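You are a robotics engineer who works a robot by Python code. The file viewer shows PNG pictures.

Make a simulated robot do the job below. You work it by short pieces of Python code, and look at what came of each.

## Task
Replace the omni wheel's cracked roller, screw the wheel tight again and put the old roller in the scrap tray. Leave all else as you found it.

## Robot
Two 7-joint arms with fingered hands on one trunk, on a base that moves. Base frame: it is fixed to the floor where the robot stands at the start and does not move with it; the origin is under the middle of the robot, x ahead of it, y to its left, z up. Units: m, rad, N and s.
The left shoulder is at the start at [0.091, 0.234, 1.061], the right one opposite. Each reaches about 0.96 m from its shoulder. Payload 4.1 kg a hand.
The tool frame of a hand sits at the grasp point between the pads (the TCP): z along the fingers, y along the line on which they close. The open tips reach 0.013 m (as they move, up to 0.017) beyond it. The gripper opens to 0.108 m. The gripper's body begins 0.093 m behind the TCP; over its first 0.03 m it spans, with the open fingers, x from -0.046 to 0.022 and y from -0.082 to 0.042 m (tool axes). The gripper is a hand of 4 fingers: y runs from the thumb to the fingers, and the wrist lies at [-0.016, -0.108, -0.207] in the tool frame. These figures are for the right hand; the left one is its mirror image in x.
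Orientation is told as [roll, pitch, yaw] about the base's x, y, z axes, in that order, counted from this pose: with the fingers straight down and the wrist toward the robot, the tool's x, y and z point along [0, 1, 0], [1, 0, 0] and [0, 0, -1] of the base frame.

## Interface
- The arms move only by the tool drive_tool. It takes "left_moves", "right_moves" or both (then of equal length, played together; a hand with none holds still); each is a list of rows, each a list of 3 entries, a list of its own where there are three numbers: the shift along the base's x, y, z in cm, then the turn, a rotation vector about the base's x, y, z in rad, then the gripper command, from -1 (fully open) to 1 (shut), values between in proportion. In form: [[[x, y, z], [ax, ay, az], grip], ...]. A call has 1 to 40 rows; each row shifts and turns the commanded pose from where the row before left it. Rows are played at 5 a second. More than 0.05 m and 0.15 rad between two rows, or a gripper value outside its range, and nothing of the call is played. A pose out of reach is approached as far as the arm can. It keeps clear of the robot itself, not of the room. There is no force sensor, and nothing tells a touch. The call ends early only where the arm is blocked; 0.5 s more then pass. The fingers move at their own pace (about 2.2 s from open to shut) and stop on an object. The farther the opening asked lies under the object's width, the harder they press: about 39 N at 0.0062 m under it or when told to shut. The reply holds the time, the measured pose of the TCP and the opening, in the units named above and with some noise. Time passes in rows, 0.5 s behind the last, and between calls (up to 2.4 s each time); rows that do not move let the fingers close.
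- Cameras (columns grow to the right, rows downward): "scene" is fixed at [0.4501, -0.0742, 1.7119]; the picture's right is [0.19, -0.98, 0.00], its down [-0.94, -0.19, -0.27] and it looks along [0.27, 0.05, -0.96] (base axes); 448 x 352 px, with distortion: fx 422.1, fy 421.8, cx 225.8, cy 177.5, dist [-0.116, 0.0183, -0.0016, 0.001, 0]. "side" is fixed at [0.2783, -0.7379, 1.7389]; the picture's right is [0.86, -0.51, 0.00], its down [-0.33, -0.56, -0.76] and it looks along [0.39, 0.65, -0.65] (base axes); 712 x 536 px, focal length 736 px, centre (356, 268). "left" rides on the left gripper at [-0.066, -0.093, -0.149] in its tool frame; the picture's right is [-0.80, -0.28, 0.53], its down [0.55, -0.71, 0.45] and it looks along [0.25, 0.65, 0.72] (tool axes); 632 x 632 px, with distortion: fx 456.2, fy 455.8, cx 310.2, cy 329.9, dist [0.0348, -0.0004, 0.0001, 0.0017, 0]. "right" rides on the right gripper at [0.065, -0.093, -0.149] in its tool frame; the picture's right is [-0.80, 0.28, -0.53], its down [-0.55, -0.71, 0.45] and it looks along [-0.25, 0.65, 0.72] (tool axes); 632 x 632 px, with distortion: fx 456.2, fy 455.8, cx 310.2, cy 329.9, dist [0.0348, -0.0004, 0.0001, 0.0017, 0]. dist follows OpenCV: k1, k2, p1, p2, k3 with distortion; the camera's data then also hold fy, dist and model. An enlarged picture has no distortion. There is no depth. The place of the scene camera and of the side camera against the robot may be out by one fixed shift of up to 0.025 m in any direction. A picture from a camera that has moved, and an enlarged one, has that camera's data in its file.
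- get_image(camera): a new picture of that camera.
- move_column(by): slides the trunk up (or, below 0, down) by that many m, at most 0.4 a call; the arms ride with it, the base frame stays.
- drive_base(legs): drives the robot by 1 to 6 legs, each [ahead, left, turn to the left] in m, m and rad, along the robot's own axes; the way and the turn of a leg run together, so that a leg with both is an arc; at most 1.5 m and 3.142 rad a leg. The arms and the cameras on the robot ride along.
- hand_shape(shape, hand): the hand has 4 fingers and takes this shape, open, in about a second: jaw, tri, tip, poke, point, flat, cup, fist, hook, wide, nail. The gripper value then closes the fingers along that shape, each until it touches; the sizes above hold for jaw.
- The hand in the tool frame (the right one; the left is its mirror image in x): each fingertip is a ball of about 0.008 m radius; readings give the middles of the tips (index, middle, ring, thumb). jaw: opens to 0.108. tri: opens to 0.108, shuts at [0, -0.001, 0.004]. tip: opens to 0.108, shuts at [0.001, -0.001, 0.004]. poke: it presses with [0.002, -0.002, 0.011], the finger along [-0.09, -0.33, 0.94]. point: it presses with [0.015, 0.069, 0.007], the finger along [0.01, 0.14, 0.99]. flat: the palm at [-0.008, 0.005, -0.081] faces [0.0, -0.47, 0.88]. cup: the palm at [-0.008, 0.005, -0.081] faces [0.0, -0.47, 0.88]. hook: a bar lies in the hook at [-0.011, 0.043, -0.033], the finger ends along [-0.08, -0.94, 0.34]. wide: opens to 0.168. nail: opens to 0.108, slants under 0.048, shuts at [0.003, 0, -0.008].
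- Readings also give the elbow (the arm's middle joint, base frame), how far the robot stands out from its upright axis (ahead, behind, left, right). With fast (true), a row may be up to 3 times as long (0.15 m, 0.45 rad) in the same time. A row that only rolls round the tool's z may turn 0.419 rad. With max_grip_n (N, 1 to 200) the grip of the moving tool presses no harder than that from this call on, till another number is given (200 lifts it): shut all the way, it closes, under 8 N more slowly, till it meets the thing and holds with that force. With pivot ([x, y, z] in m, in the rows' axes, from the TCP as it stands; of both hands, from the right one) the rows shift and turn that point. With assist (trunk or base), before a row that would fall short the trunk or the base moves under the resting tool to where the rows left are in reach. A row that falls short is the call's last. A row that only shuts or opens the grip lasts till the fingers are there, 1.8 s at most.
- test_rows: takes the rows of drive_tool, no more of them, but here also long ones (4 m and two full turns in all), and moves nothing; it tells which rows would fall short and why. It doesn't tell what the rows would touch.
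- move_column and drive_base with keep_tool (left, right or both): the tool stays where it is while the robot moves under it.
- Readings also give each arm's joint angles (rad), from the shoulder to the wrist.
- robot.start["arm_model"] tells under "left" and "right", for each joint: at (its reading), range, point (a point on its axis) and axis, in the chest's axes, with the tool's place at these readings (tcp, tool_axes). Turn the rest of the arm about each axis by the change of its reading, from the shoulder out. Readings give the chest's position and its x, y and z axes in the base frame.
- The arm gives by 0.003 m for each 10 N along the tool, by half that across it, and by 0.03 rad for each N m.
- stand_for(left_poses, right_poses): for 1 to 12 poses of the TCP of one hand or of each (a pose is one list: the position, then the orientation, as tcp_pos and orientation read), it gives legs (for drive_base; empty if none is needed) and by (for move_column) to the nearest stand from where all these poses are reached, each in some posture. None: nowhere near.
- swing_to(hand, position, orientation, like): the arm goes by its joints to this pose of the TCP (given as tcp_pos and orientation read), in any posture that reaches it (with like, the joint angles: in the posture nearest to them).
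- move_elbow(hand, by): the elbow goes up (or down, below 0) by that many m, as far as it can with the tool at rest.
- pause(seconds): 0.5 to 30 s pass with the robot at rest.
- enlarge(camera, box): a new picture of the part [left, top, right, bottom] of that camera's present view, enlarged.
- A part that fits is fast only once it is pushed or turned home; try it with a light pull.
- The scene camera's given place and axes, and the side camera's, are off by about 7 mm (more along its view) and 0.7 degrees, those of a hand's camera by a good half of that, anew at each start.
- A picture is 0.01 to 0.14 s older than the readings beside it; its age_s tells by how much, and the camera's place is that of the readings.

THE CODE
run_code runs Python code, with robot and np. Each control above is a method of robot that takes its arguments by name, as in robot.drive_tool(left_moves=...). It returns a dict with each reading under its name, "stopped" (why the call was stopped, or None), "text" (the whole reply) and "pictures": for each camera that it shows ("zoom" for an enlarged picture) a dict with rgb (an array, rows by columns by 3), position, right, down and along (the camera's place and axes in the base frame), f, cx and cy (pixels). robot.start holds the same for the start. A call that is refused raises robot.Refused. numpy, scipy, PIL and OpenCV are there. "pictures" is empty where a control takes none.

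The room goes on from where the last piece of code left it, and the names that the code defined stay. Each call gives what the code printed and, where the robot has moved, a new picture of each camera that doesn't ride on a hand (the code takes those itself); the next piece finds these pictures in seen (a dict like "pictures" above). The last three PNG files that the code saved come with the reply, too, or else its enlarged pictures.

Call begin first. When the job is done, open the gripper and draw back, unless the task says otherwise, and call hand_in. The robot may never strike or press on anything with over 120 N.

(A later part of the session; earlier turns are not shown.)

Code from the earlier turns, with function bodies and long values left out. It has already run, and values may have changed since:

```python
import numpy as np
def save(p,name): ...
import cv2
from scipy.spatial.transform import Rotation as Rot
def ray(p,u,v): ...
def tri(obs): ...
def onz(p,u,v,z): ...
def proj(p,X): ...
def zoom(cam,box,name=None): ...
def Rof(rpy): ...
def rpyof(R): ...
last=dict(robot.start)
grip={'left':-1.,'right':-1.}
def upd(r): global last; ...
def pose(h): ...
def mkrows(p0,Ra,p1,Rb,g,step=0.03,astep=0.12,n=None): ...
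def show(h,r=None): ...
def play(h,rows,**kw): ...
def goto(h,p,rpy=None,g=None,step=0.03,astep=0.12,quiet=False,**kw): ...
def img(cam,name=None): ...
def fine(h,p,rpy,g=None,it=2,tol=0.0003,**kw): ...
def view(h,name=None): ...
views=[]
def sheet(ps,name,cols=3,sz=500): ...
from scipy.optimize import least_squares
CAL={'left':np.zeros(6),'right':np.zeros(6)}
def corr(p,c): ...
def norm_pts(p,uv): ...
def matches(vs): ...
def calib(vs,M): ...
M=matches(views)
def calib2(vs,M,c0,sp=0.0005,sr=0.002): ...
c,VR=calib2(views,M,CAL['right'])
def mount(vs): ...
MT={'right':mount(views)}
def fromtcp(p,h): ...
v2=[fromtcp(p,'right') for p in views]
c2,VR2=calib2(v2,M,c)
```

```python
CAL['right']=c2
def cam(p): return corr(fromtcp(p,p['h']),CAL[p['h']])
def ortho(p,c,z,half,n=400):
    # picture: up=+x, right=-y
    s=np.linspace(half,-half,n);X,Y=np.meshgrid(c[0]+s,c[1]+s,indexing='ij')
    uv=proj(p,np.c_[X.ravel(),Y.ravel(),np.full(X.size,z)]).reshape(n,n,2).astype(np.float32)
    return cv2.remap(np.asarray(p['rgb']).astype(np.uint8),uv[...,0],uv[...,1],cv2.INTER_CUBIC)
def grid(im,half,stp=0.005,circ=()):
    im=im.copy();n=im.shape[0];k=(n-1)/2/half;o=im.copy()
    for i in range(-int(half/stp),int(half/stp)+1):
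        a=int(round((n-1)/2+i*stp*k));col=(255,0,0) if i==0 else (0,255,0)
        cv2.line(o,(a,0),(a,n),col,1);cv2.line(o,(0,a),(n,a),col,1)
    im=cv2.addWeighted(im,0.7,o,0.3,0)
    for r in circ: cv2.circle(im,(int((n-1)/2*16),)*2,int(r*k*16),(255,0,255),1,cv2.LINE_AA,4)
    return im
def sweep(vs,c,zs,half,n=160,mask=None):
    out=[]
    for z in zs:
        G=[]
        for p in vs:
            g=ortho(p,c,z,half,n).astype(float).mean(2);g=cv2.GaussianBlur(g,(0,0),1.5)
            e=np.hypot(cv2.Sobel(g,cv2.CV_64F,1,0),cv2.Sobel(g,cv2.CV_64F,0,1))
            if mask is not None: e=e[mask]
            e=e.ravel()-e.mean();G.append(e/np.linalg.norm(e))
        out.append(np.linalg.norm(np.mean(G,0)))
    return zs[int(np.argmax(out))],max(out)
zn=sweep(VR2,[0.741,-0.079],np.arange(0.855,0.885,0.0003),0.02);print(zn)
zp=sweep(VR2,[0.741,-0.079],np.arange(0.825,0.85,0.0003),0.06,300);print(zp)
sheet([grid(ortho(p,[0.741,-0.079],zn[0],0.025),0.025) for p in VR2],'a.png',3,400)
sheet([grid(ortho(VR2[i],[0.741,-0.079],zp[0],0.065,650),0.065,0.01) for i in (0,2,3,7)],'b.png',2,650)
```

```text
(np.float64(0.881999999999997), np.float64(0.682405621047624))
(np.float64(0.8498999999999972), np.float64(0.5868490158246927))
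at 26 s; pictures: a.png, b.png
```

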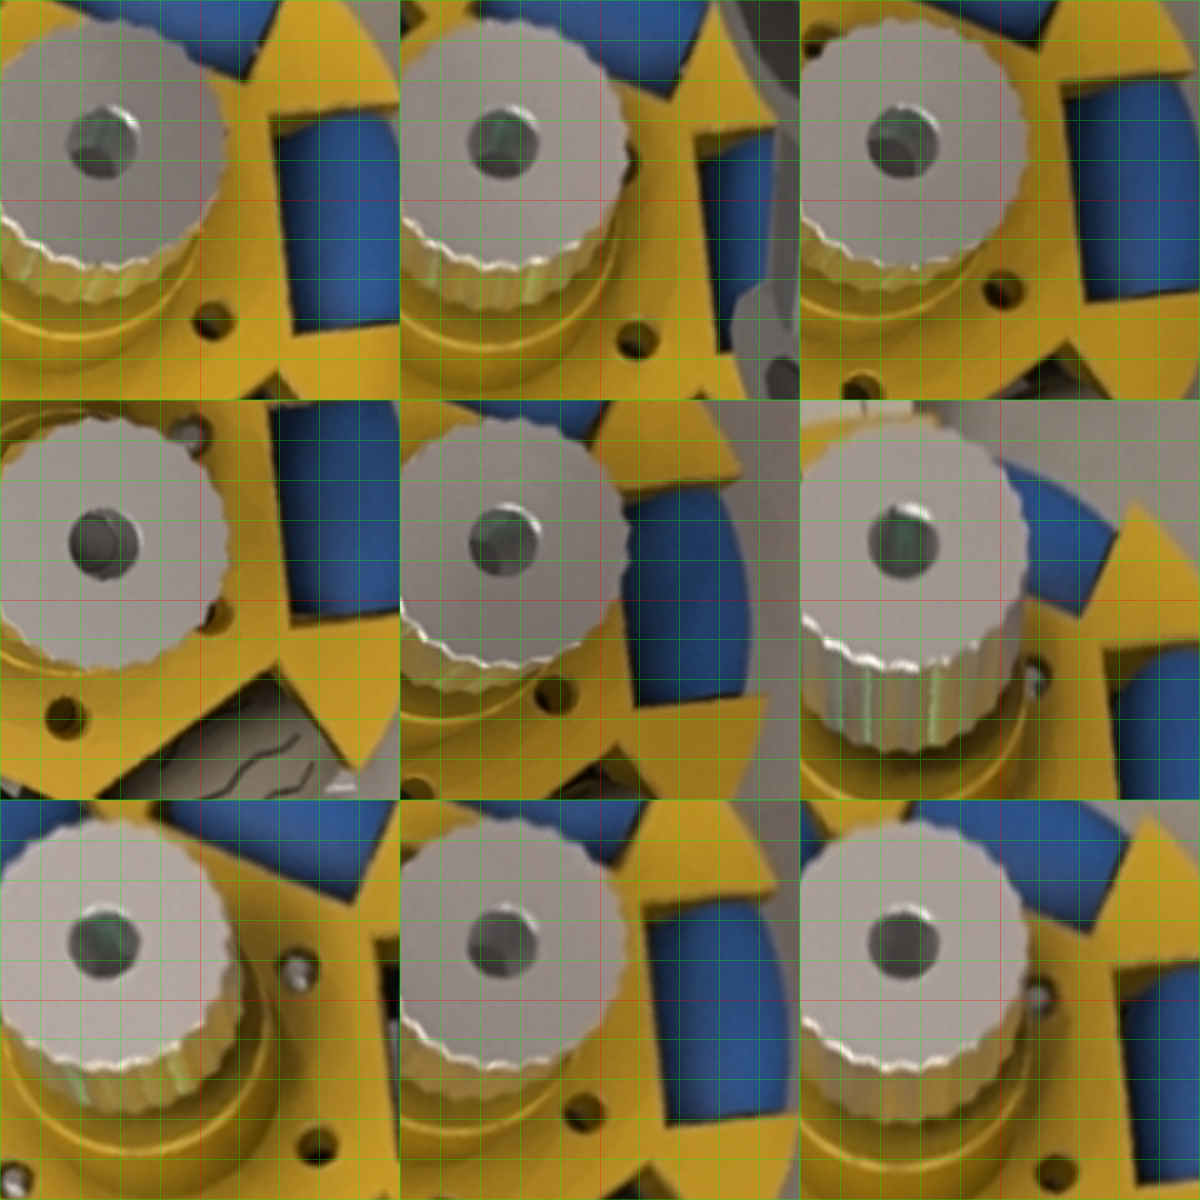

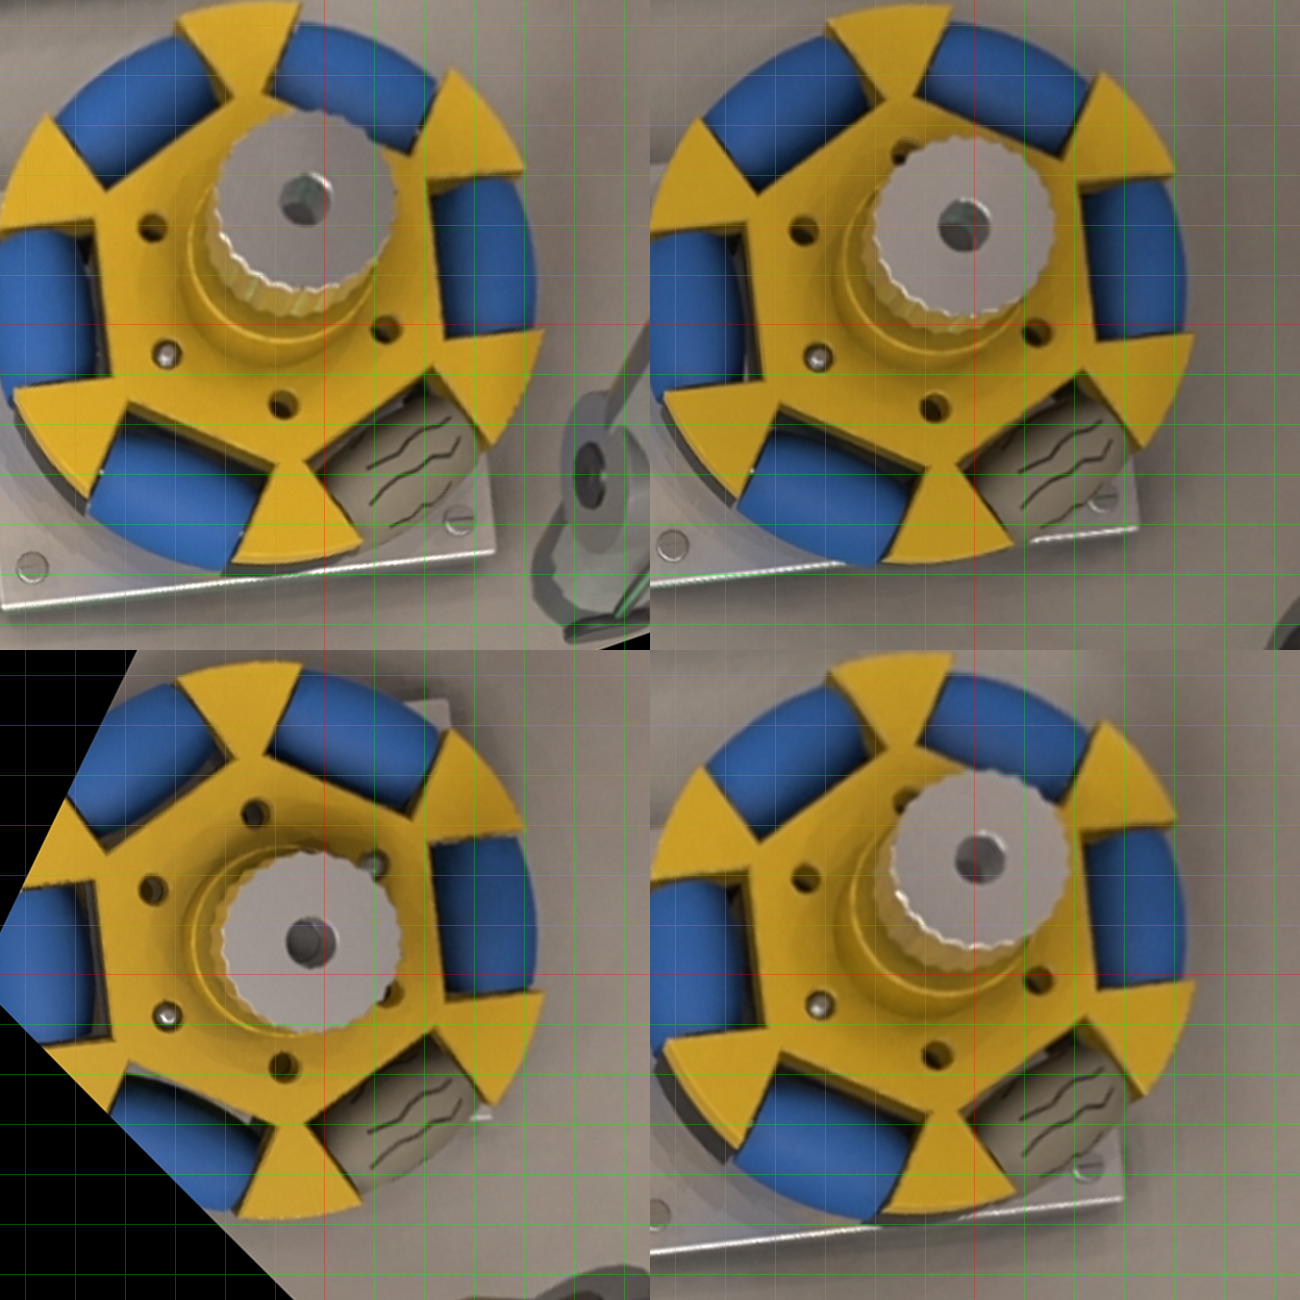

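```python
C=np.array([0.7481,-0.0669])
def rmask(half,n,r0,r1):
    s=np.linspace(half,-half,n);r=np.hypot(*np.meshgrid(s,s));return (r>r0)&(r<r1)
zn=sweep(VR2,C,np.arange(0.875,0.89,0.0002),0.02,160,rmask(0.02,160,0,0.017));print(zn)
zp=sweep(VR2,C,np.arange(0.845,0.862,0.0002),0.06,300,rmask(0.06,300,0.02,0.058));print(zp)
sheet([grid(ortho(p,C,zn[0],0.025),0.025,circ=(0.0045,0.016)) for p in VR2[:6]],'a.png',3,400)
sheet([grid(ortho(VR2[i],C,zp[0],0.065,650),0.065,0.01,circ=(0.025,0.055)) for i in (0,2,3,7)],'b.png',2,650)
def crop(p,X,w,n=600):
    u,v=proj(p,X)[0]
    M=np.array([[n/w,0,n/2-u*n/w],[0,n/w,n/2-v*n/w]])
    return cv2.warpAffine(np.asarray(p['rgb']).astype(np.uint8),M,(n,n),flags=cv2.INTER_CUBIC),M
def circle3(c,r,z,n=60):
    a=np.linspace(0,2*np.pi,n);return np.c_[c[0]+r*np.cos(a),c[1]+r*np.sin(a),np.full(n,z)]
def overlay(p,X,w,curves,n=600):
    im,M=crop(p,X,w,n);cols=[(255,0,0),(0,255,0),(255,0,255),(0,255,255),(255,255,255),(255,128,0)]
    for i,cv in enumerate(curves):
        uv=proj(p,cv)@M[:,:2].T+M[:,2]
        for q in uv: cv2.circle(im,tuple(int(round(x*16)) for x in q),16,cols[i%6],-1,cv2.LINE_AA,4)
    return im
cv_=[circle3(C,0.016,0.882),circle3(C,0.016,0.870),circle3(C,0.018,0.867),circle3(C,0.018,zp[0])]
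sheet([overlay(VR2[i],[*C,0.865],180,cv_) for i in (5,8,6,0)],'c.png',2,600)
```

```text
(np.float64(0.8817999999999993), np.float64(0.8896525597849738))
(np.float64(0.8545999999999989), np.float64(0.8113706066080645))
at 26 s; pictures: a.png, b.png, c.png
```

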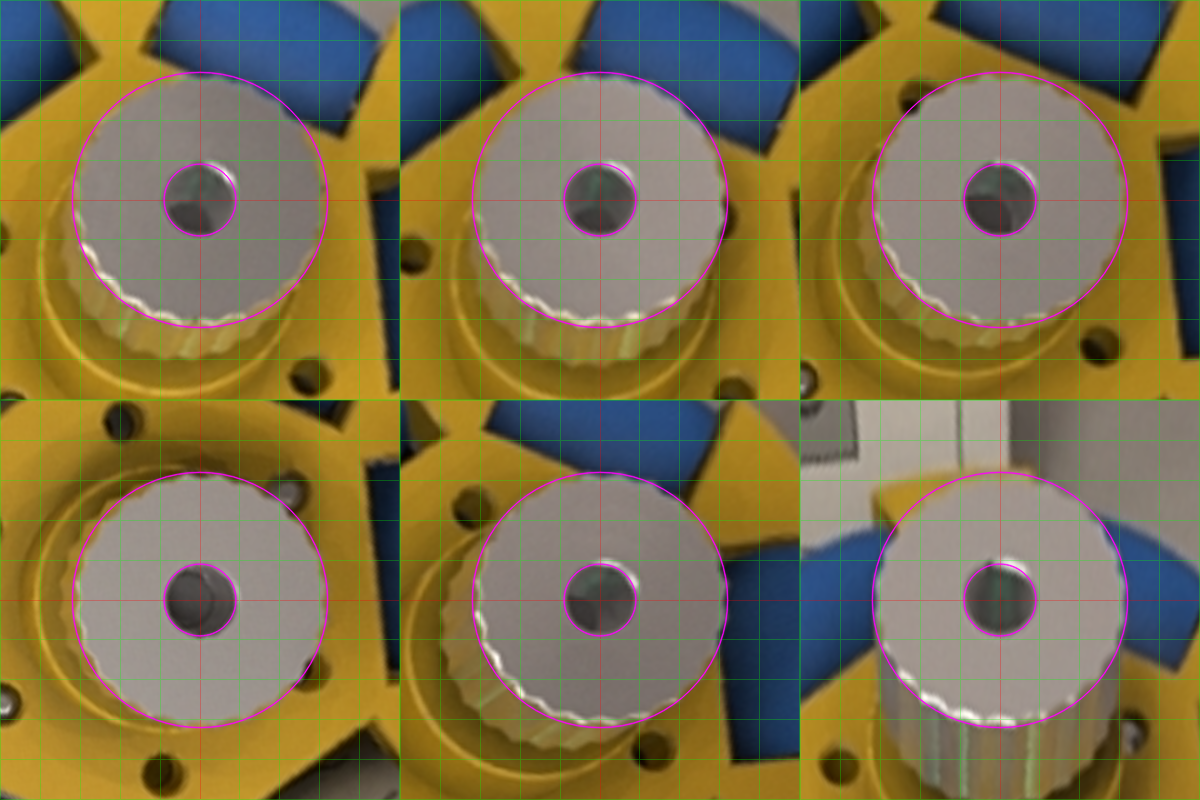

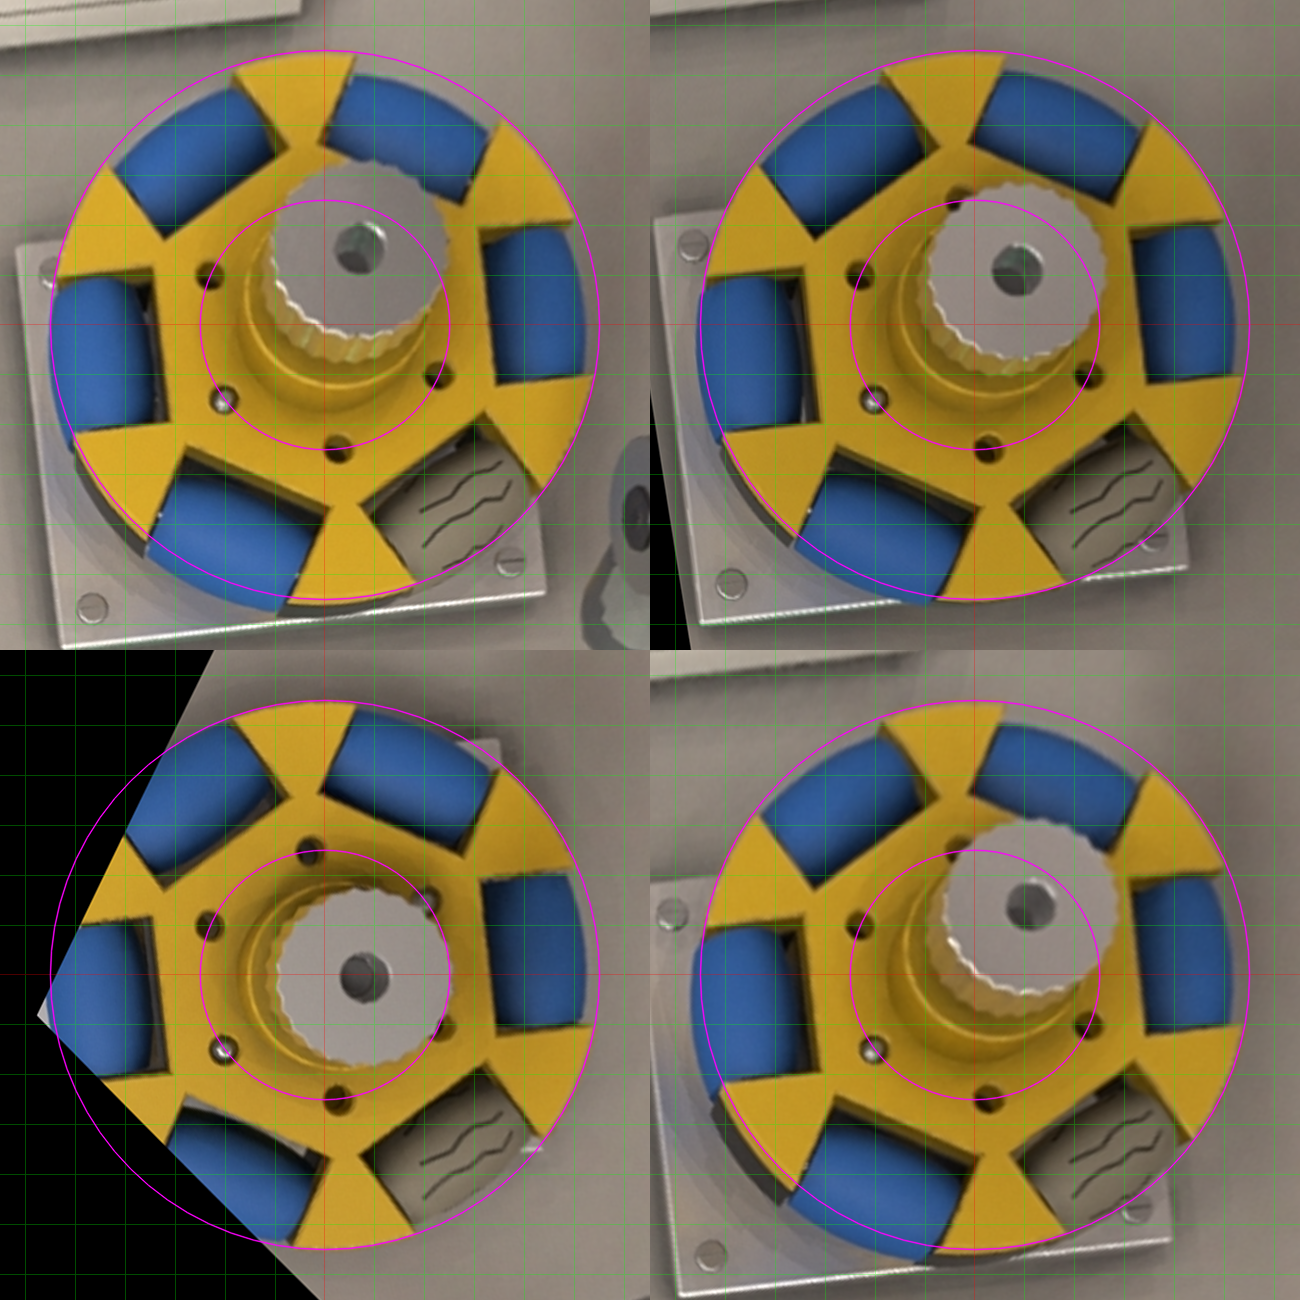

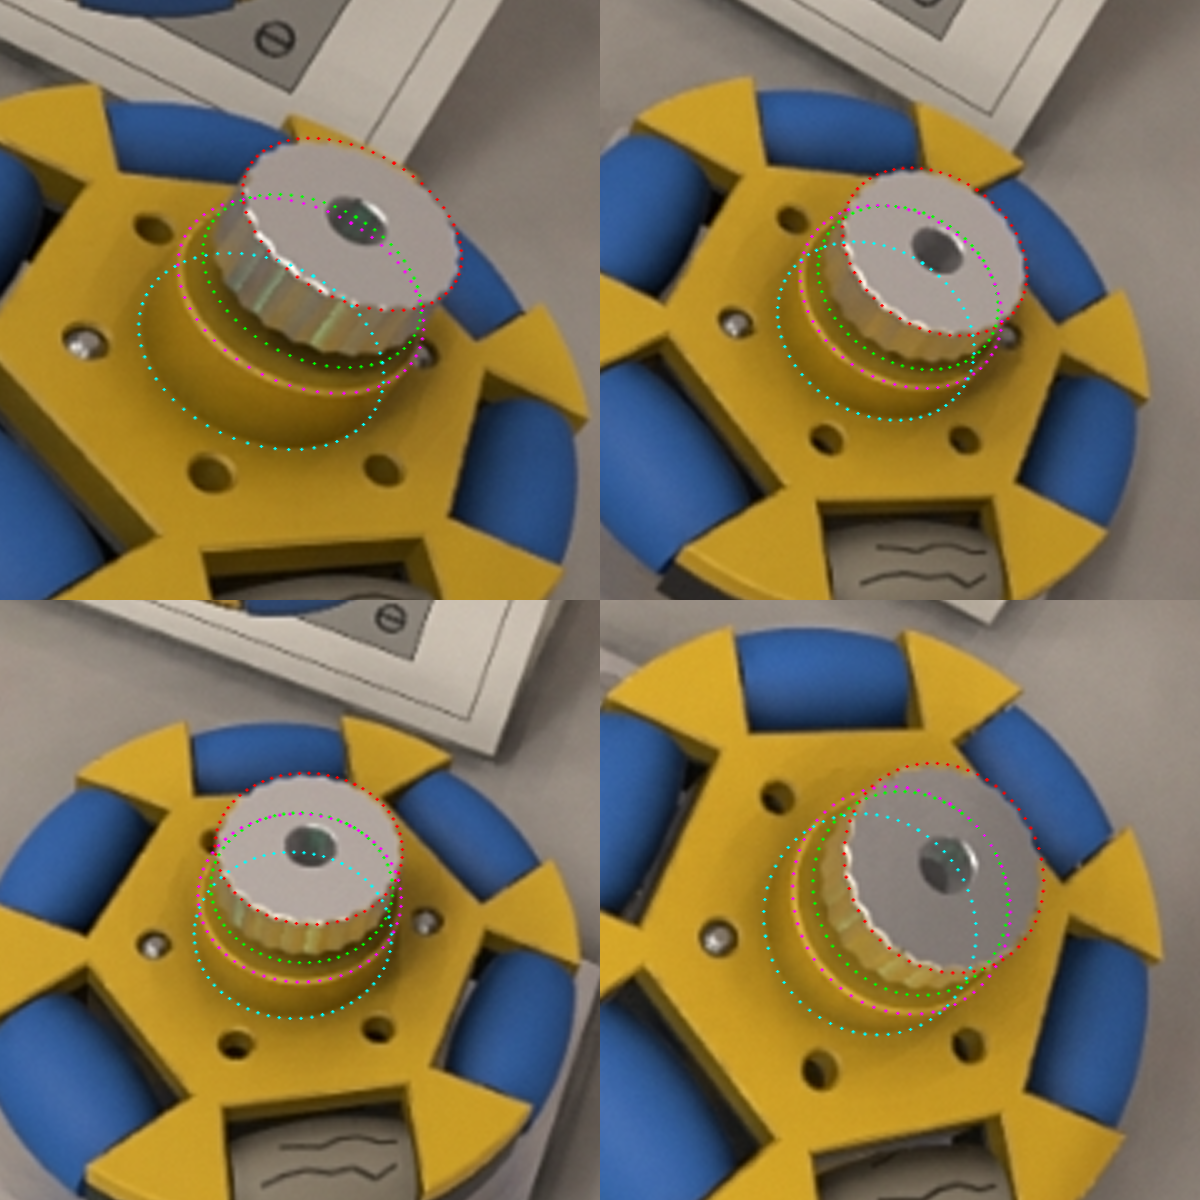

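```python
goto('right',[0.70,-0.12,0.96],[0,0,0])
def setg(h,g,**kw):
    r=play(h,[[[0,0,0],[0,0,0],float(g)]],**kw);return r
ims=[]
for sh in ('tri','tip','nail'):
    upd(robot.hand_shape(shape=sh,hand='right'))
    for g in (0,0.2,0.4,0.6):
        setg('right',g);print(sh,g,last['right_opening'],last['right_fingertips'])
    ims.append(img('right'))
upd(robot.hand_shape(shape='tri',hand='right'));setg('right',0.1);ims.append(img('right'))
sheet(ims,'a.png',2,632)
print(last['text'])
```

```text
right t 26.9 pos [ 0.7022 -0.1194  0.9591] ori [0.001 0.    0.001] open 0.1077 stop None
tri 0 0.0536 [[0.0093, 0.0346, 0.0036], [-0.0098, 0.0357, 0.0038], [-0.0264, -0.0082, -0.0593], [-0.0026, -0.0355, 0.0033]]
tri 0.2 0.0413 [[0.009, 0.0292, 0.0034], [-0.0098, 0.0286, 0.0047], [-0.027, -0.008, -0.0598], [-0.0015, -0.0292, 0.0033]]
tri 0.4 0.0303 [[0.0091, 0.0234, 0.0038], [-0.0092, 0.0223, 0.0048], [-0.0269, -0.0082, -0.0614], [-0.0013, -0.019, 0.0023]]
tri 0.6 0.0195 [[0.0091, 0.017, 0.0038], [-0.0084, 0.0165, 0.0036], [-0.027, -0.0085, -0.0603], [0.0001, -0.0161, 0.0025]]
tip 0 0.0539 [[-0.0004, 0.0338, 0.0031], [-0.0098, -0.0041, -0.0511], [-0.0269, -0.0064, -0.0605], [-0.0028, -0.0342, 0.0028]]
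tip 0.2 0.042 [[0.0006, 0.0288, 0.0049], [-0.0098, -0.0041, -0.0511], [-0.0268, -0.0079, -0.0588], [-0.0021, -0.0301, 0.0026]]
tip 0.4 0.0324 [[0.0007, 0.019, 0.0023], [-0.01, -0.0041, -0.0521], [-0.0268, -0.0079, -0.0606], [-0.001, -0.0203, 0.002]]
tip 0.6 0.0186 [[0.0015, 0.0148, 0.004], [-0.0084, -0.004, -0.0504], [-0.0268, -0.0079, -0.0606], [0.0008, -0.0166, 0.0028]]
nail 0 0.0536 [[-0.0003, 0.029, -0.0048], [-0.0084, -0.004, -0.0504], [-0.0268, -0.0071, -0.0613], [-0.0022, -0.03, -0.0055]]
nail 0.2 0.0434 [[-0.0004, 0.0281, -0.0076], [-0.0094, -0.0039, -0.0502], [-0.0269, -0.0072, -0.059], [-0.0018, -0.0302, -0.0089]]
nail 0.4 0.0289 [[0.0018, 0.0206, -0.0071], [-0.0096, -0.0046, -0.0508], [-0.0273, -0.0082, -0.0603], [0.0004, -0.0224, -0.0095]]
nail 0.6 0.0229 [[0.0014, 0.0191, -0.0078], [-0.0097, -0.005, -0.0511], [-0.0271, -0.0081, -0.0588], [-0.0005, -0.0198, -0.0089]]
time: 47.0
left_tcp_pos: [0.5499, 0.301, 1.0209]
left_orientation: [0.0, 0.001, -0.001]
left_opening: 0.1076
left_shape: jaw
left_fingertips: [[-0.0087, 0.0604, 0.0039], [0.0098, 0.0624, 0.0044], [0.0285, 0.0621, 0.0], [0.0079, -0.0611, 0.0023]]
left_joint angles: [1.185, 1.506, -0.7, 2.358, 1.372, -1.491, 1.164]
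left_elbow: [0.2448, 0.5829, 1.1264]
right_tcp_pos: [0.7018, -0.1198, 0.9579]
right_orientation: [0.002, -0.002, 0.001]
right_opening: 0.0472
right_shape: tri
right_fingertips: [[0.0091, 0.0316, 0.0042], [-0.0108, 0.0314, 0.0045], [-0.0266, -0.009, -0.0592], [-0.0029, -0.0322, 0.0024]]
right_joint angles: [1.864, 0.963, -1.621, 1.522, -1.703, 1.093, -2.105]
right_elbow: [0.4, -0.4043, 1.2153]
right joints allow a turn about the tool's z of: [2.094, -0.524]
trunk travel left (down, up): [-0.55, 0.39]
robot x, y, heading: [0.0011, -0.0017, 0.002]
stands out: [0.771, 0.289, 0.648, 0.486]
chest position: [0.0042, 0.0006, 1.0425]
chest axes: [[1.0, 0.0, -0.0041], [0.0, 1.0, -0.0008], [0.0041, 0.0008, 1.0]]
at 47 s; pictures: scene, side, a.png
```

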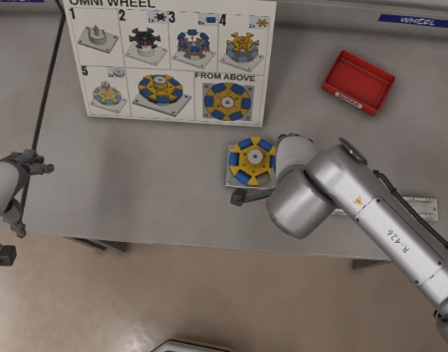

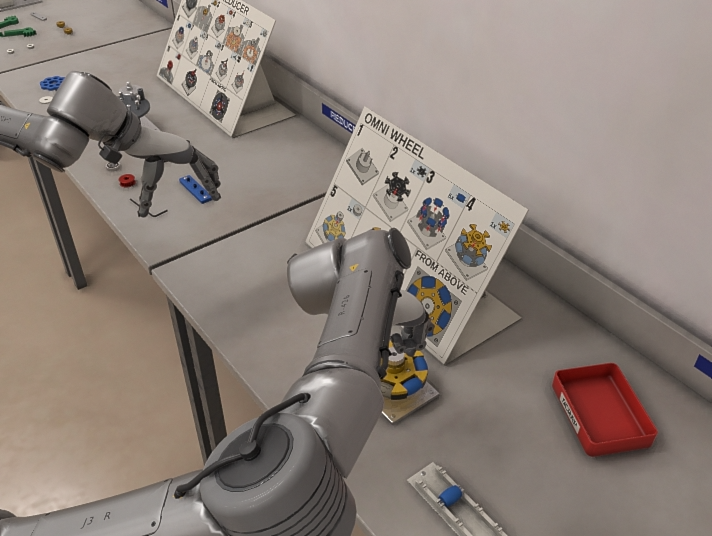

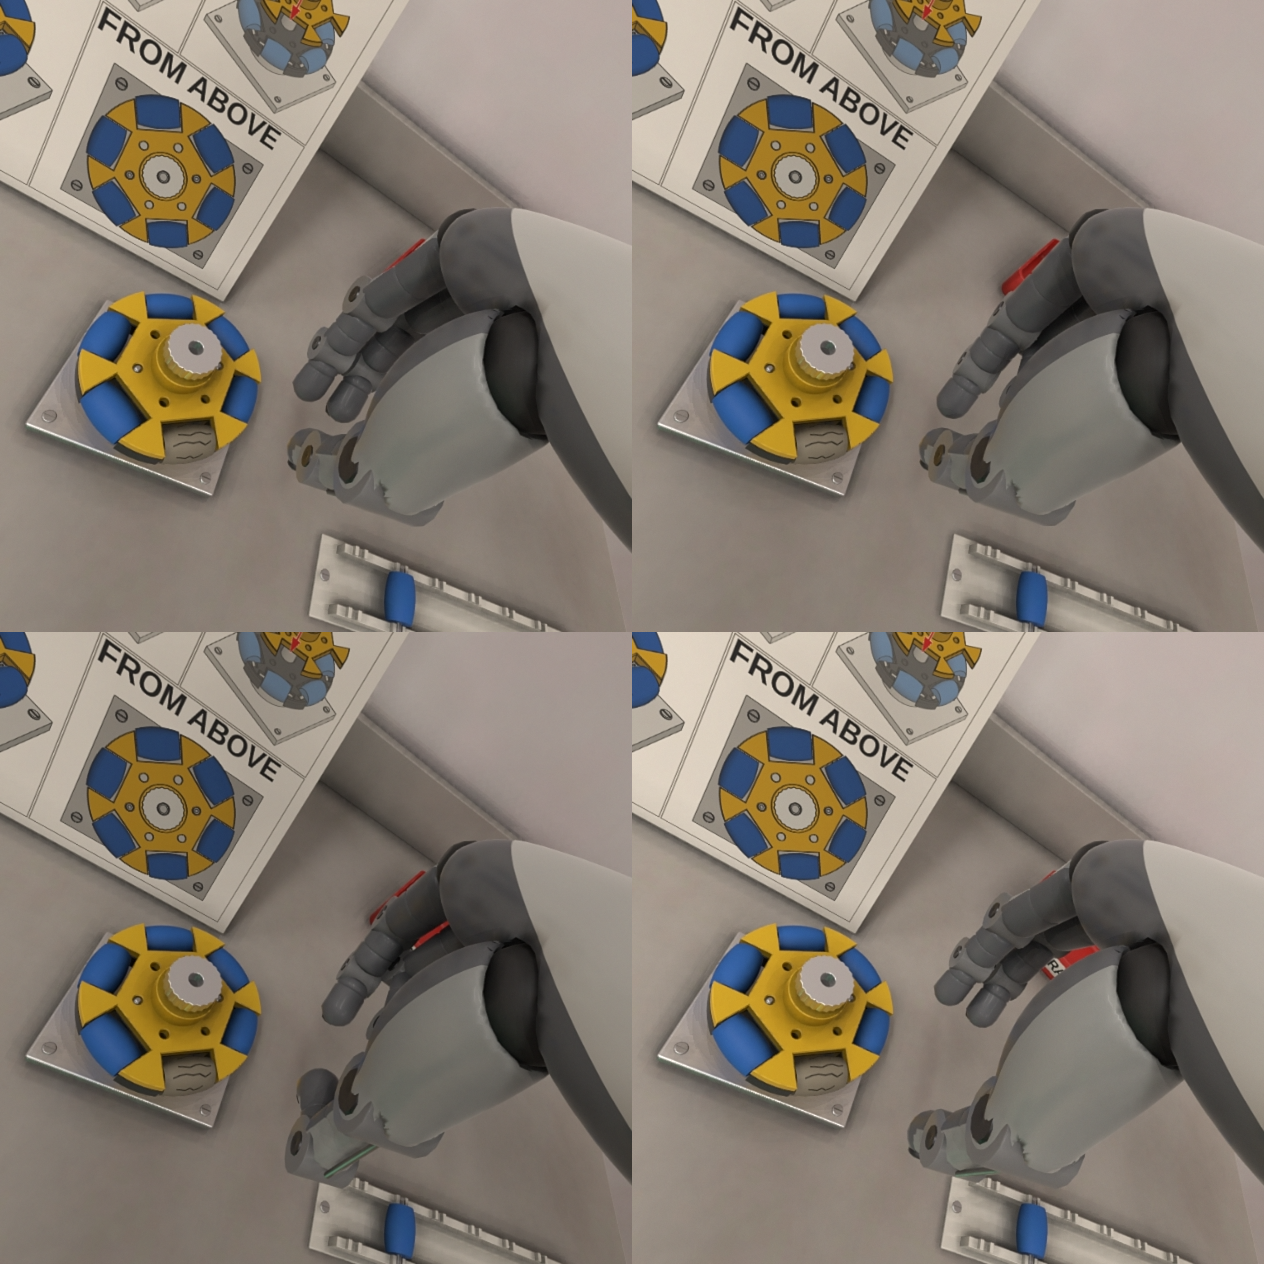

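```python
pts=np.array([tri([(VR2[i],*a),(VR2[j],*b)])[0] for i,j,a,b in M if np.linalg.norm(VR2[i]['position']-VR2[j]['position'])>0.05])
k=(pts[:,0]>0.82)&(pts[:,1]>-0.07)&(pts[:,0]<1.0)&(pts[:,2]>0.81)
Q=pts[k];s=least_squares(lambda a:a[0]+a[1]*(Q[:,1]+0.067)+a[2]*(Q[:,2]-0.8)-Q[:,0],[0.83,0,0.5],loss='cauchy',f_scale=0.002);print('chart x=',s.x,k.sum())
VRcal=views;views=[]
NOFF=np.array([-0.0005,0.001,0.0])  # nut axis in tool frame
def nutpose(yaw,z,c=None):
    c=C if c is None else c
    return np.array([c[0],c[1],z])-Rof([0,0,yaw])@NOFF
goto('right',nutpose(-1.4,0.93),[0,0,-1.4],g=0.0)
print(last['text'])
p0,Ra=pose('right')
rows=mkrows(p0,Ra,nutpose(-1.4,0.8815),Rof([0,0,-1.4]),0,n=2)+[[[0,0,0],[0,0,0.1],0]]*21
print(robot.test_rows(right_moves=rows)['text'])
view('right','a.png')
```

```text
chart x= [ 0.845  -0.1128  0.582 ] 3974
right t 50.0 pos [ 0.7484 -0.0675  0.9332] ori [ 0.001 -0.005 -1.4  ] open 0.0525 stop None
time: 50.0
left_tcp_pos: [0.5503, 0.3017, 1.0207]
left_orientation: [0.0, 0.001, -0.001]
left_opening: 0.1076
left_shape: jaw
left_fingertips: [[-0.0087, 0.0604, 0.0039], [0.0098, 0.0624, 0.0044], [0.0285, 0.0621, 0.0], [0.0079, -0.0611, 0.0023]]
left_joint angles: [1.183, 1.504, -0.702, 2.361, 1.368, -1.491, 1.169]
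left_elbow: [0.2448, 0.5818, 1.125]
right_tcp_pos: [0.7484, -0.0675, 0.9332]
right_orientation: [0.001, -0.005, -1.4]
right_opening: 0.0525
right_shape: tri
right_fingertips: [[0.0096, 0.0341, 0.0033], [-0.0105, 0.0336, 0.004], [-0.0266, -0.009, -0.0592], [-0.0026, -0.0355, 0.0034]]
right_joint angles: [1.883, 0.328, -1.765, 0.649, -1.587, 1.806, -1.175]
right_elbow: [0.4562, -0.1786, 1.1761]
right joints allow a turn about the tool's z of: [0.349, -1.92]
trunk travel left (down, up): [-0.55, 0.39]
robot x, y, heading: [0.0011, -0.0017, 0.002]
stands out: [0.81, 0.289, 0.649, 0.305]
chest position: [0.0051, 0.0015, 1.0451]
chest axes: [[1.0, 0.0, -0.0042], [0.0, 1.0, -0.0014], [0.0042, 0.0014, 1.0]]
right hand would fall short: row 23 (row 23: joint 7 at its end (1 is at the shoulder); short by 0.001 m and 0.087 rad; another posture of the arm reaches the last pose; with assist the robot looks for a place from which the rows are in reach)
right fingertips at the last pose, as now bent (base frame): [[0.768, -0.036, 0.876], [0.78, -0.05, 0.876], [0.759, -0.09, 0.94], [0.723, -0.089, 0.877]]
at 51 s; pictures: scene, side, a.png
```

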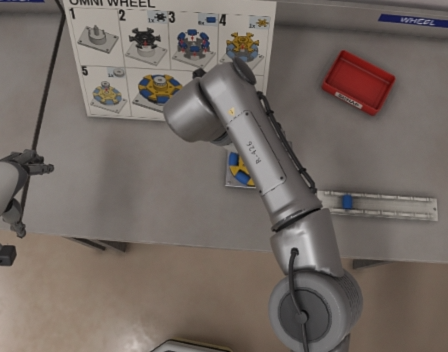

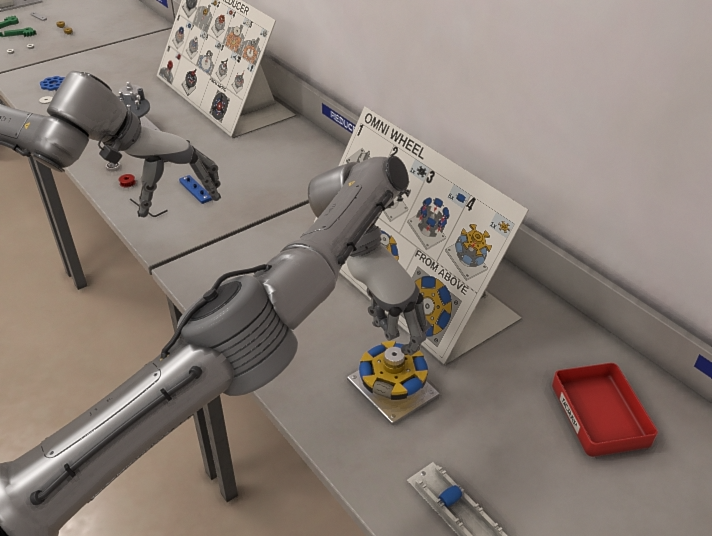

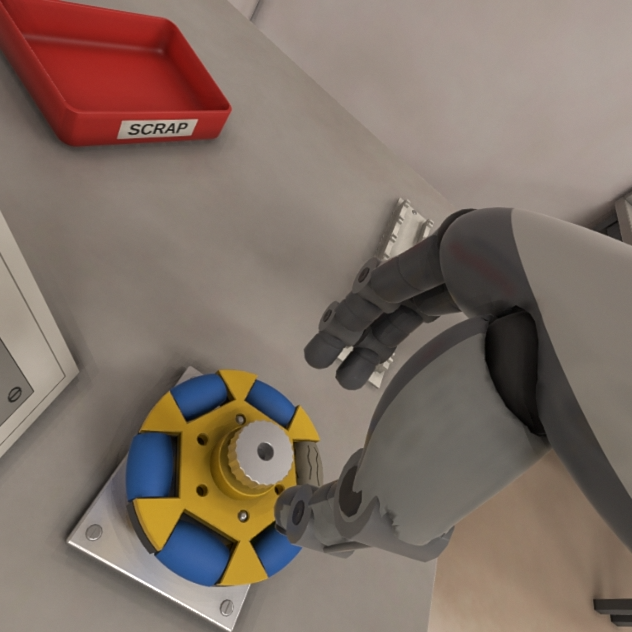

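```python
fine('right',nutpose(-1.3,0.90),[0,0,-1.3])
fine('right',nutpose(-1.3,0.8815),[0,0,-1.3],step=0.01)
p=view('right');q=cam(p)
P,R=pose('right');tips=[P+R@np.array(t) for t in last['right_fingertips']]
print(np.array(tips)-[*C,0])
a=overlay(q,[*C,0.875],220,[circle3(C,0.016,0.8818),circle3(C,0.018,0.8546),np.array(tips)],632)
sheet([p,a],'a.png',2,632)
zoom('side',[350,300,450,400],'b.png');
```

```text
right t 52.6 pos [ 0.7482 -0.0665  0.9003] ori [ 0.004 -0.003 -1.295] open 0.0525 stop None
right t 54.6 pos [ 0.7476 -0.065   0.8796] ori [-0.002  0.003 -1.299] open 0.0525 stop None
[[ 0.0176 -0.0286  0.8762]
 [-0.0019 -0.0335  0.8755]
 [-0.029   0.0035  0.9384]
 [-0.0128  0.0352  0.8757]]
at 55 s; pictures: scene, side, a.png, b.png
```

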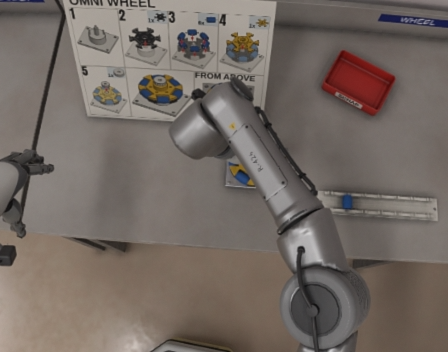

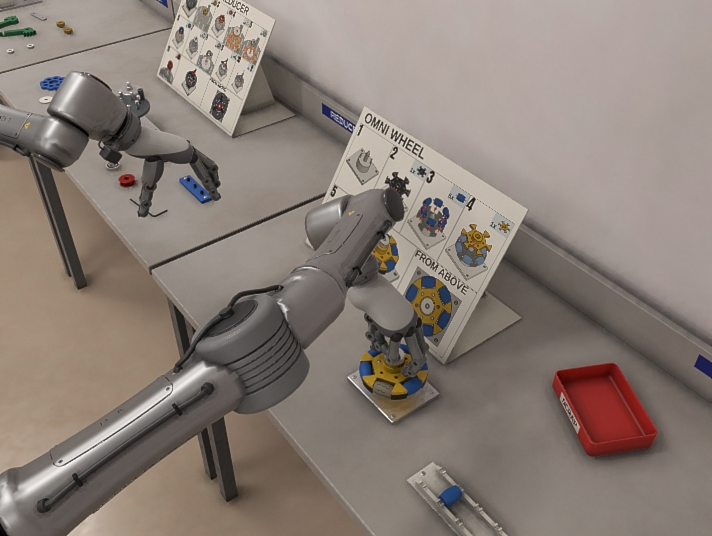

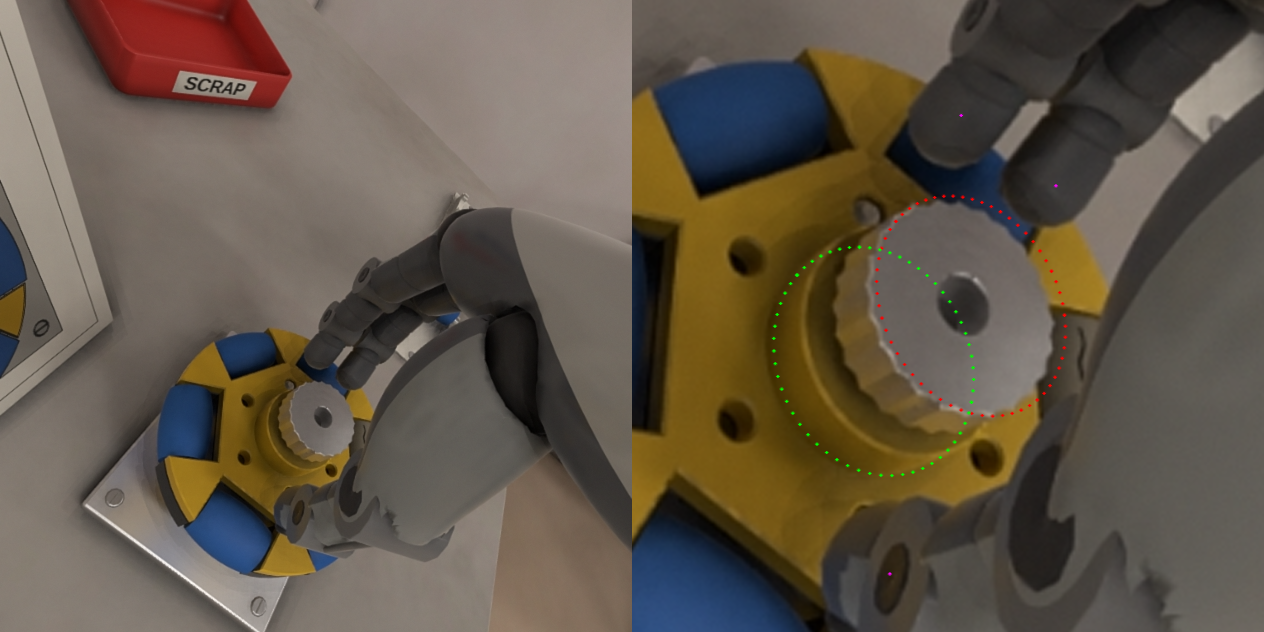

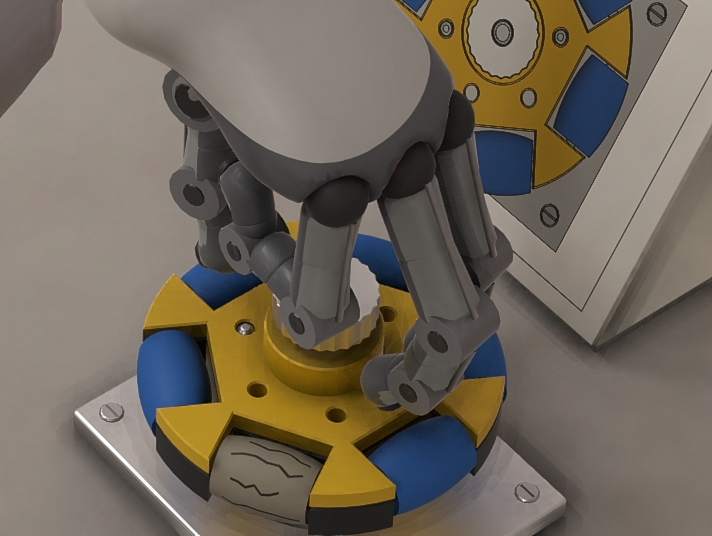

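```python
A0=np.radians(6.4);ZP=0.8546
def wp(r,t,ang,z,c=None):
    c=C if c is None else c
    return np.array([c[0]+r*np.cos(ang)-t*np.sin(ang),c[1]+r*np.sin(ang)+t*np.cos(ang),z])
# base plate screws
scr=[]
for (u,v) in ((92,608),(510,562),(52,272)):
    X=np.array([C[0]+0.065-v*0.13/649,C[1]+0.065-u*0.13/649,ZP]);o=VR2[0]['position']
    best=[]
    for z in np.arange(0.79,0.825,0.0005):
        Y=o+(X-o)*(z-o[2])/(ZP-o[2])
        best.append((sweep([VR2[i] for i in ((0,1,2,6,7,8) if u<100 and v>500 else (0,2,5,7,8) if u>500 else (2,7))],Y[:2],[z],0.006,48)[1],Y))
    b=max(best,key=lambda t:t[0]);print(b);scr.append(b[1])
def feat(im):
    g=cv2.GaussianBlur(np.log(im.astype(np.float32)+25),(0,0),1.5)
    return np.sqrt((cv2.Sobel(g,cv2.CV_32F,1,0)**2+cv2.Sobel(g,cv2.CV_32F,0,1)**2).sum(2))
RES=0.00015
def mktemp(X,vs,hw=0.005):
    n=int(hw/RES)*2+1;h=(n-1)/2*RES
    ims=[ortho(p,X,X[2],h,n) for p in vs]
    F=np.array([feat(i) for i in ims]);m=np.median(F,0)
    sc=np.array([np.corrcoef(f.ravel(),m.ravel())[0,1] if f.std()>0 else 0 for f in F]);k=np.argsort(-sc)[:max(2,int((sc>0.6).sum()))]
    return dict(X=np.array(X),T=np.median(F[k],0).astype(np.float32),n=n)
LMY=[]
for k in range(6):
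    LMY.append(mktemp(wp(0.025,0,A0+k*np.pi/3,ZP),VR2))
    for t in (-0.0156,0.0156):
        LMY.append(mktemp(wp(0.033,t,A0+np.pi/6+k*np.pi/3,ZP),VR2))
        LMY.append(mktemp(wp(0.052,t,A0+np.pi/6+k*np.pi/3,ZP),VR2))
def findlm(q,L,sr=0.004):
    m=int(sr/RES);n=L['n']+2*m;h=(n-1)/2*RES
    uv=proj(q,L['X'])[0];H,W=q['rgb'].shape[:2]
    if not(8<uv[0]<W-8 and 8<uv[1]<H-8): return None
    R=cv2.matchTemplate(feat(ortho(q,L['X'],L['X'][2],h,n)),L['T'],cv2.TM_CCOEFF_NORMED)
    i,j=np.unravel_index(R.argmax(),R.shape)
    if i in(0,2*m) or j in (0,2*m): return None
    di=0.5*(R[i-1,j]-R[i+1,j])/(R[i-1,j]-2*R[i,j]+R[i+1,j]);dj=0.5*(R[i,j-1]-R[i,j+1])/(R[i,j-1]-2*R[i,j]+R[i,j+1])
    Y=L['X']-np.array([(i+di-m)*RES,(j+dj-m)*RES,0])
    return proj(q,Y)[0],R[i,j]
def locate(p,LM,thr=0.65,sr=0.005,verbose=True,sp=0.0015,srot=0.003):
    """true tcp pose from landmarks; p is a view with 'tcp','h'"""
    P0,Ra=p['tcp'];x=np.zeros(6)
    def mk(x):
        d=dict(p);d['tcp']=(P0+x[:3],Rot.from_rotvec(x[3:]).as_matrix()@Ra);return cam(d)
    for s_ in (sr,0.0015):
        q=mk(x);ob=[(L['X'],findlm(q,L,s_)) for L in LM];ob=[(X,o[0]) for X,o in ob if o is not None and o[1]>thr]
        if len(ob)<3: print('locate: too few');return cam(p)
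        Xs=np.array([o[0] for o in ob]);U=np.array([o[1] for o in ob])
        def res(x):
            e=(proj(mk(x),Xs)-U).ravel()/0.4
            return np.r_[np.sign(e)*np.sqrt(2*np.log1p(e**2/2)),x[:3]/sp,x[3:]/srot]
        e=np.median(np.array([onz(q,*u,X[2])-X for X,u in ob]),0)
        x[:3]-=e
        x=least_squares(res,x,x_scale=[.001]*3+[.003]*3).x
    q=mk(x);e=np.linalg.norm(proj(q,Xs)-U,axis=1)
    if verbose: print('loc n',len(ob),'med px %.2f'%np.median(e),'true-read mm',x[:3]*1000,'mrad',x[3:]*1000,'true',q['tcp'][0],rpyof(q['tcp'][1]))
    return q
for p in VRcal+views: locate(p,LMY)
```

```text
(np.float64(0.9217767829224638), array([ 0.7021, -0.0212,  0.8085]))
(np.float64(0.8609501591501904), array([ 0.7131, -0.122 ,  0.809 ]))
(np.float64(0.9667408909030252), array([ 0.7831, -0.0116,  0.809 ]))
loc n 28 med px 0.12 true-read mm [ 0.0605 -0.3964 -0.4936] mrad [ 0.0945 -0.825  -0.6987] true [ 0.7353 -0.0872  0.9304] [-0.0019 -0.0078  0.0013]
loc n 26 med px 0.21 true-read mm [-0.205  -0.0099  0.857 ] mrad [1.0288 0.3724 0.3692] true [ 0.7301 -0.0598  0.9404] [0.0041 0.0009 0.4474]
loc n 28 med px 0.18 true-read mm [ 0.1002 -0.8634 -0.338 ] mrad [-0.8231  0.0438 -2.4511] true [ 0.7176 -0.1103  0.9397] [ 0.0013 -0.0024 -0.4954]
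loc n 21 med px 0.31 true-read mm [ 0.2964  0.4018 -0.9344] mrad [-0.7006  1.6163 -1.6565] true [ 0.731  -0.1205  0.9503] [-0.0018  0.0031 -1.1067]
loc n 22 med px 0.24 true-read mm [-0.1433 -0.2069  0.1772] mrad [-2.5583 -0.3179  0.5983] true [ 0.7401 -0.0988  0.9497] [-0.006  -0.2997 -0.6038]
loc n 23 med px 0.36 true-read mm [ 0.448   1.1653 -0.3921] mrad [ 1.109  -1.8229  3.0893] true [ 0.7203 -0.1313  0.9308] [ 0.0002 -0.4548  0.0046]
loc n 20 med px 0.13 true-read mm [-0.4683 -0.1335  0.1887] mrad [1.4133 0.2819 0.6975] true [ 0.7108 -0.1294  0.9495] [ 0.3524 -0.0979  0.0996]
loc n 28 med px 0.17 true-read mm [-0.4718 -0.3507  0.7234] mrad [-1.4071  0.4653 -0.2348] true [ 0.7192 -0.0796  0.9691] [-0.2484  0.0985  0.0046]
loc n 25 med px 0.26 true-read mm [ 0.2544  0.1928 -0.146 ] mrad [ 2.1104 -0.9079  2.1359] true [ 0.6787 -0.1302  0.9318] [0.0011 0.0041 0.0001]
loc n 18 med px 0.29 true-read mm [-1.6705  1.0818 -0.7939] mrad [-0.7225  1.3559  0.9882] true [ 0.7471 -0.0662  0.932 ] [-0.0005 -0.0065 -1.399 ]
loc n 11 med px 0.35 true-read mm [-0.9769 -0.9799  0.9202] mrad [0.492  0.1618 1.1177] true [ 0.7463 -0.0662  0.8802] [ 0.001  -0.0045 -1.2979]
at 55 s; pictures: none, as the robot has not moved
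```

```python
cmd={h:list(pose(h)) for h in ('left','right')}
cmd['right']=[np.array([0.7468,-0.0658,0.8800]),Rof([0,0,-1.299])]
LOG={'left':[],'right':[]}
def play(h,rows,**kw):
    for i in range(0,len(rows),40):
        rr=rows[i:i+40]
        r=upd(robot.drive_tool(**{h+'_moves':rr},**kw))
        for d,a,g in rr:
            cmd[h][0]=cmd[h][0]+np.array(d)/100;cmd[h][1]=Rot.from_rotvec(a).as_matrix()@cmd[h][1]
        grip[h]=rr[-1][2]
        if r['stopped']:
            print('STOPPED',r['stopped'],r['text'][:300]);cmd[h]=list(pose(h));break
    P,R=pose(h);LOG[h].append(np.r_[P-cmd[h][0],Rot.from_matrix(R@cmd[h][1].T).as_rotvec()])
    return r
def show(h,r=None):
    r=r or last
    print(h,'t',r['time'],'cmd',cmd[h][0],rpyof(cmd[h][1]),'read-cmd',np.round(LOG[h][-1]*1000,1) if LOG[h] else '','open',r[h+'_opening'])
def goto(h,p=None,rpy=None,g=None,step=0.03,astep=0.12,quiet=False,**kw):
    p0,Ra=cmd[h]
    Rb=Ra if rpy is None else Rof(rpy)
    p=p0 if p is None else p
    g=grip[h] if g is None else g
    r=play(h,mkrows(p0,Ra,p,Rb,g,step,astep),**kw)
    if not quiet: show(h)
    return r
def rel(h,d,**kw): return goto(h,cmd[h][0]+np.array(d),**kw)
def look(h,LM=None,name=None,**kw):
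    p=view(h,name);p['cmd']=(cmd[h][0].copy(),cmd[h][1].copy())
    q=locate(p,LM or LMY,verbose=False,**kw)
    print('   true-cmd',np.round((q['tcp'][0]-cmd[h][0])*1000,2),np.round(Rot.from_matrix(q['tcp'][1]@cmd[h][1].T).as_rotvec()*1000,1),'true-read',np.round((q['tcp'][0]-p['tcp'][0])*1000,2))
    return q
for d in ([0,0,0.005],[0,0,-0.003],[0.002,0,0],[0,0.001,0],[-0.002,0,0],[0,-0.001,0.001]):
    rel('right',d);look('right')
for yaw in (-0.9,-0.45,0,0.4,-0.45,-1.3):
    goto('right',nutpose(yaw,0.8825),[0,0,yaw]);look('right')
```

```text
right t 55.8 cmd [ 0.7468 -0.0658  0.885 ] [ 0.     0.    -1.299] read-cmd [-0.2 -1.4  0.1 -4.1 -0.1 -2. ] open 0.0525
   true-cmd [-0.34 -1.    0.35] [-4.5  0.8 -0.9] true-read [-0.24  0.3   0.35]
right t 57.0 cmd [ 0.7468 -0.0658  0.882 ] [ 0.     0.    -1.299] read-cmd [ 1.1 -0.9 -0.6 -4.1 -0.1 -2. ] open 0.0525
   true-cmd [-0.17 -0.56  0.29] [-3.8 -0.3  0.4] true-read [-0.97  0.74  0.79]
right t 57.8 cmd [ 0.7488 -0.0658  0.882 ] [ 0.     0.    -1.299] read-cmd [ 0.7  0.3  0.6 -4.1 -0.1 -2. ] open 0.0525
   true-cmd [-0.01 -0.33  0.66] [-3.5 -0.3 -1.1] true-read [-1.41 -0.53 -0.24]
right t 59.0 cmd [ 0.7488 -0.0648  0.882 ] [ 0.     0.    -1.299] read-cmd [ 0.8  0.2  1.4 -4.1 -0.1 -0. ] open 0.0525
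   true-cmd [ 0.15 -0.28  0.4 ] [-3.6  0.1 -0.4] true-read [-0.65 -0.38 -0.8 ]
right t 59.9 cmd [ 0.7468 -0.0648  0.882 ] [ 0.     0.    -1.299] read-cmd [ 1.7 -0.2  0.6 -3.6 -2.  -2. ] open 0.0525
   true-cmd [-0.4  -0.17  0.13] [-4.4 -0.1 -0.9] true-read [-2.1  -0.07 -0.47]
right t 61.1 cmd [ 0.7468 -0.0658  0.883 ] [ 0.     0.    -1.299] read-cmd [ 2.2 -0.2  0.2 -4.1 -0.1 -2. ] open 0.0525
   true-cmd [-0.1  -0.21  0.43] [-3.4  0.1 -1.4] true-read [-2.2  -0.21  0.13]
right t 62.7 cmd [ 0.7479 -0.0658  0.8825] [ 0.   0.  -0.9] read-cmd [ 1.  -0.3  0.2 -4.2 -5.9  1. ] open 0.0525
   true-cmd [-0.65 -1.03 -0.76] [-2.3 -3.8 -1.4] true-read [ 0.22 -2.24  0.44]
right t 64.3 cmd [ 0.7474 -0.066   0.8825] [ 0.    0.   -0.45] read-cmd [-0.   1.  -0.8 -5.8 -2.8  3. ] open 0.0525
   true-cmd [ 0.16 -0.72  0.15] [-2.5 -4.5  1.5] true-read [ 0.97 -1.73  1.15]
right t 65.9 cmd [ 0.7471 -0.0664  0.8825] [ 0.  0. -0.] read-cmd [ 1.5 -0.3  0.4  4.  -5.  -1. ] open 0.0525
   true-cmd [ 0.31 -0.66  0.87] [ 4.9 -4.2 -3.1] true-read [-0.99 -0.46  0.47]
right t 67.9 cmd [ 0.747  -0.0668  0.8825] [0.  0.  0.4] read-cmd [ 0.6 -0.3  0.2  5.5 -5.3  0. ] open 0.0525
   true-cmd [ 0.65 -0.98  1.1 ] [ 5.4 -4.4 -1.8] true-read [ 0.64 -0.61  1.5 ]
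right t 70.4 cmd [ 0.7474 -0.066   0.8825] [ 0.    0.   -0.45] read-cmd [ 1.   0.2  0.6  2.3 -2.2 -3. ] open 0.0525
   true-cmd [ 0.54 -0.46  0.07] [-3.2 -4.1  1.3] true-read [-0.24 -1.18 -0.53]
right t 72.9 cmd [ 0.7483 -0.0658  0.8825] [ 0.   0.  -1.3] read-cmd [-0.2  0.   0.7 -0.3  1.  -7. ] open 0.0525
   true-cmd [-1.06 -0.71  0.19] [-0.2  1.  -5. ] true-read [-0.84 -1.01 -0.51]
at 73 s; pictures: scene, side
```

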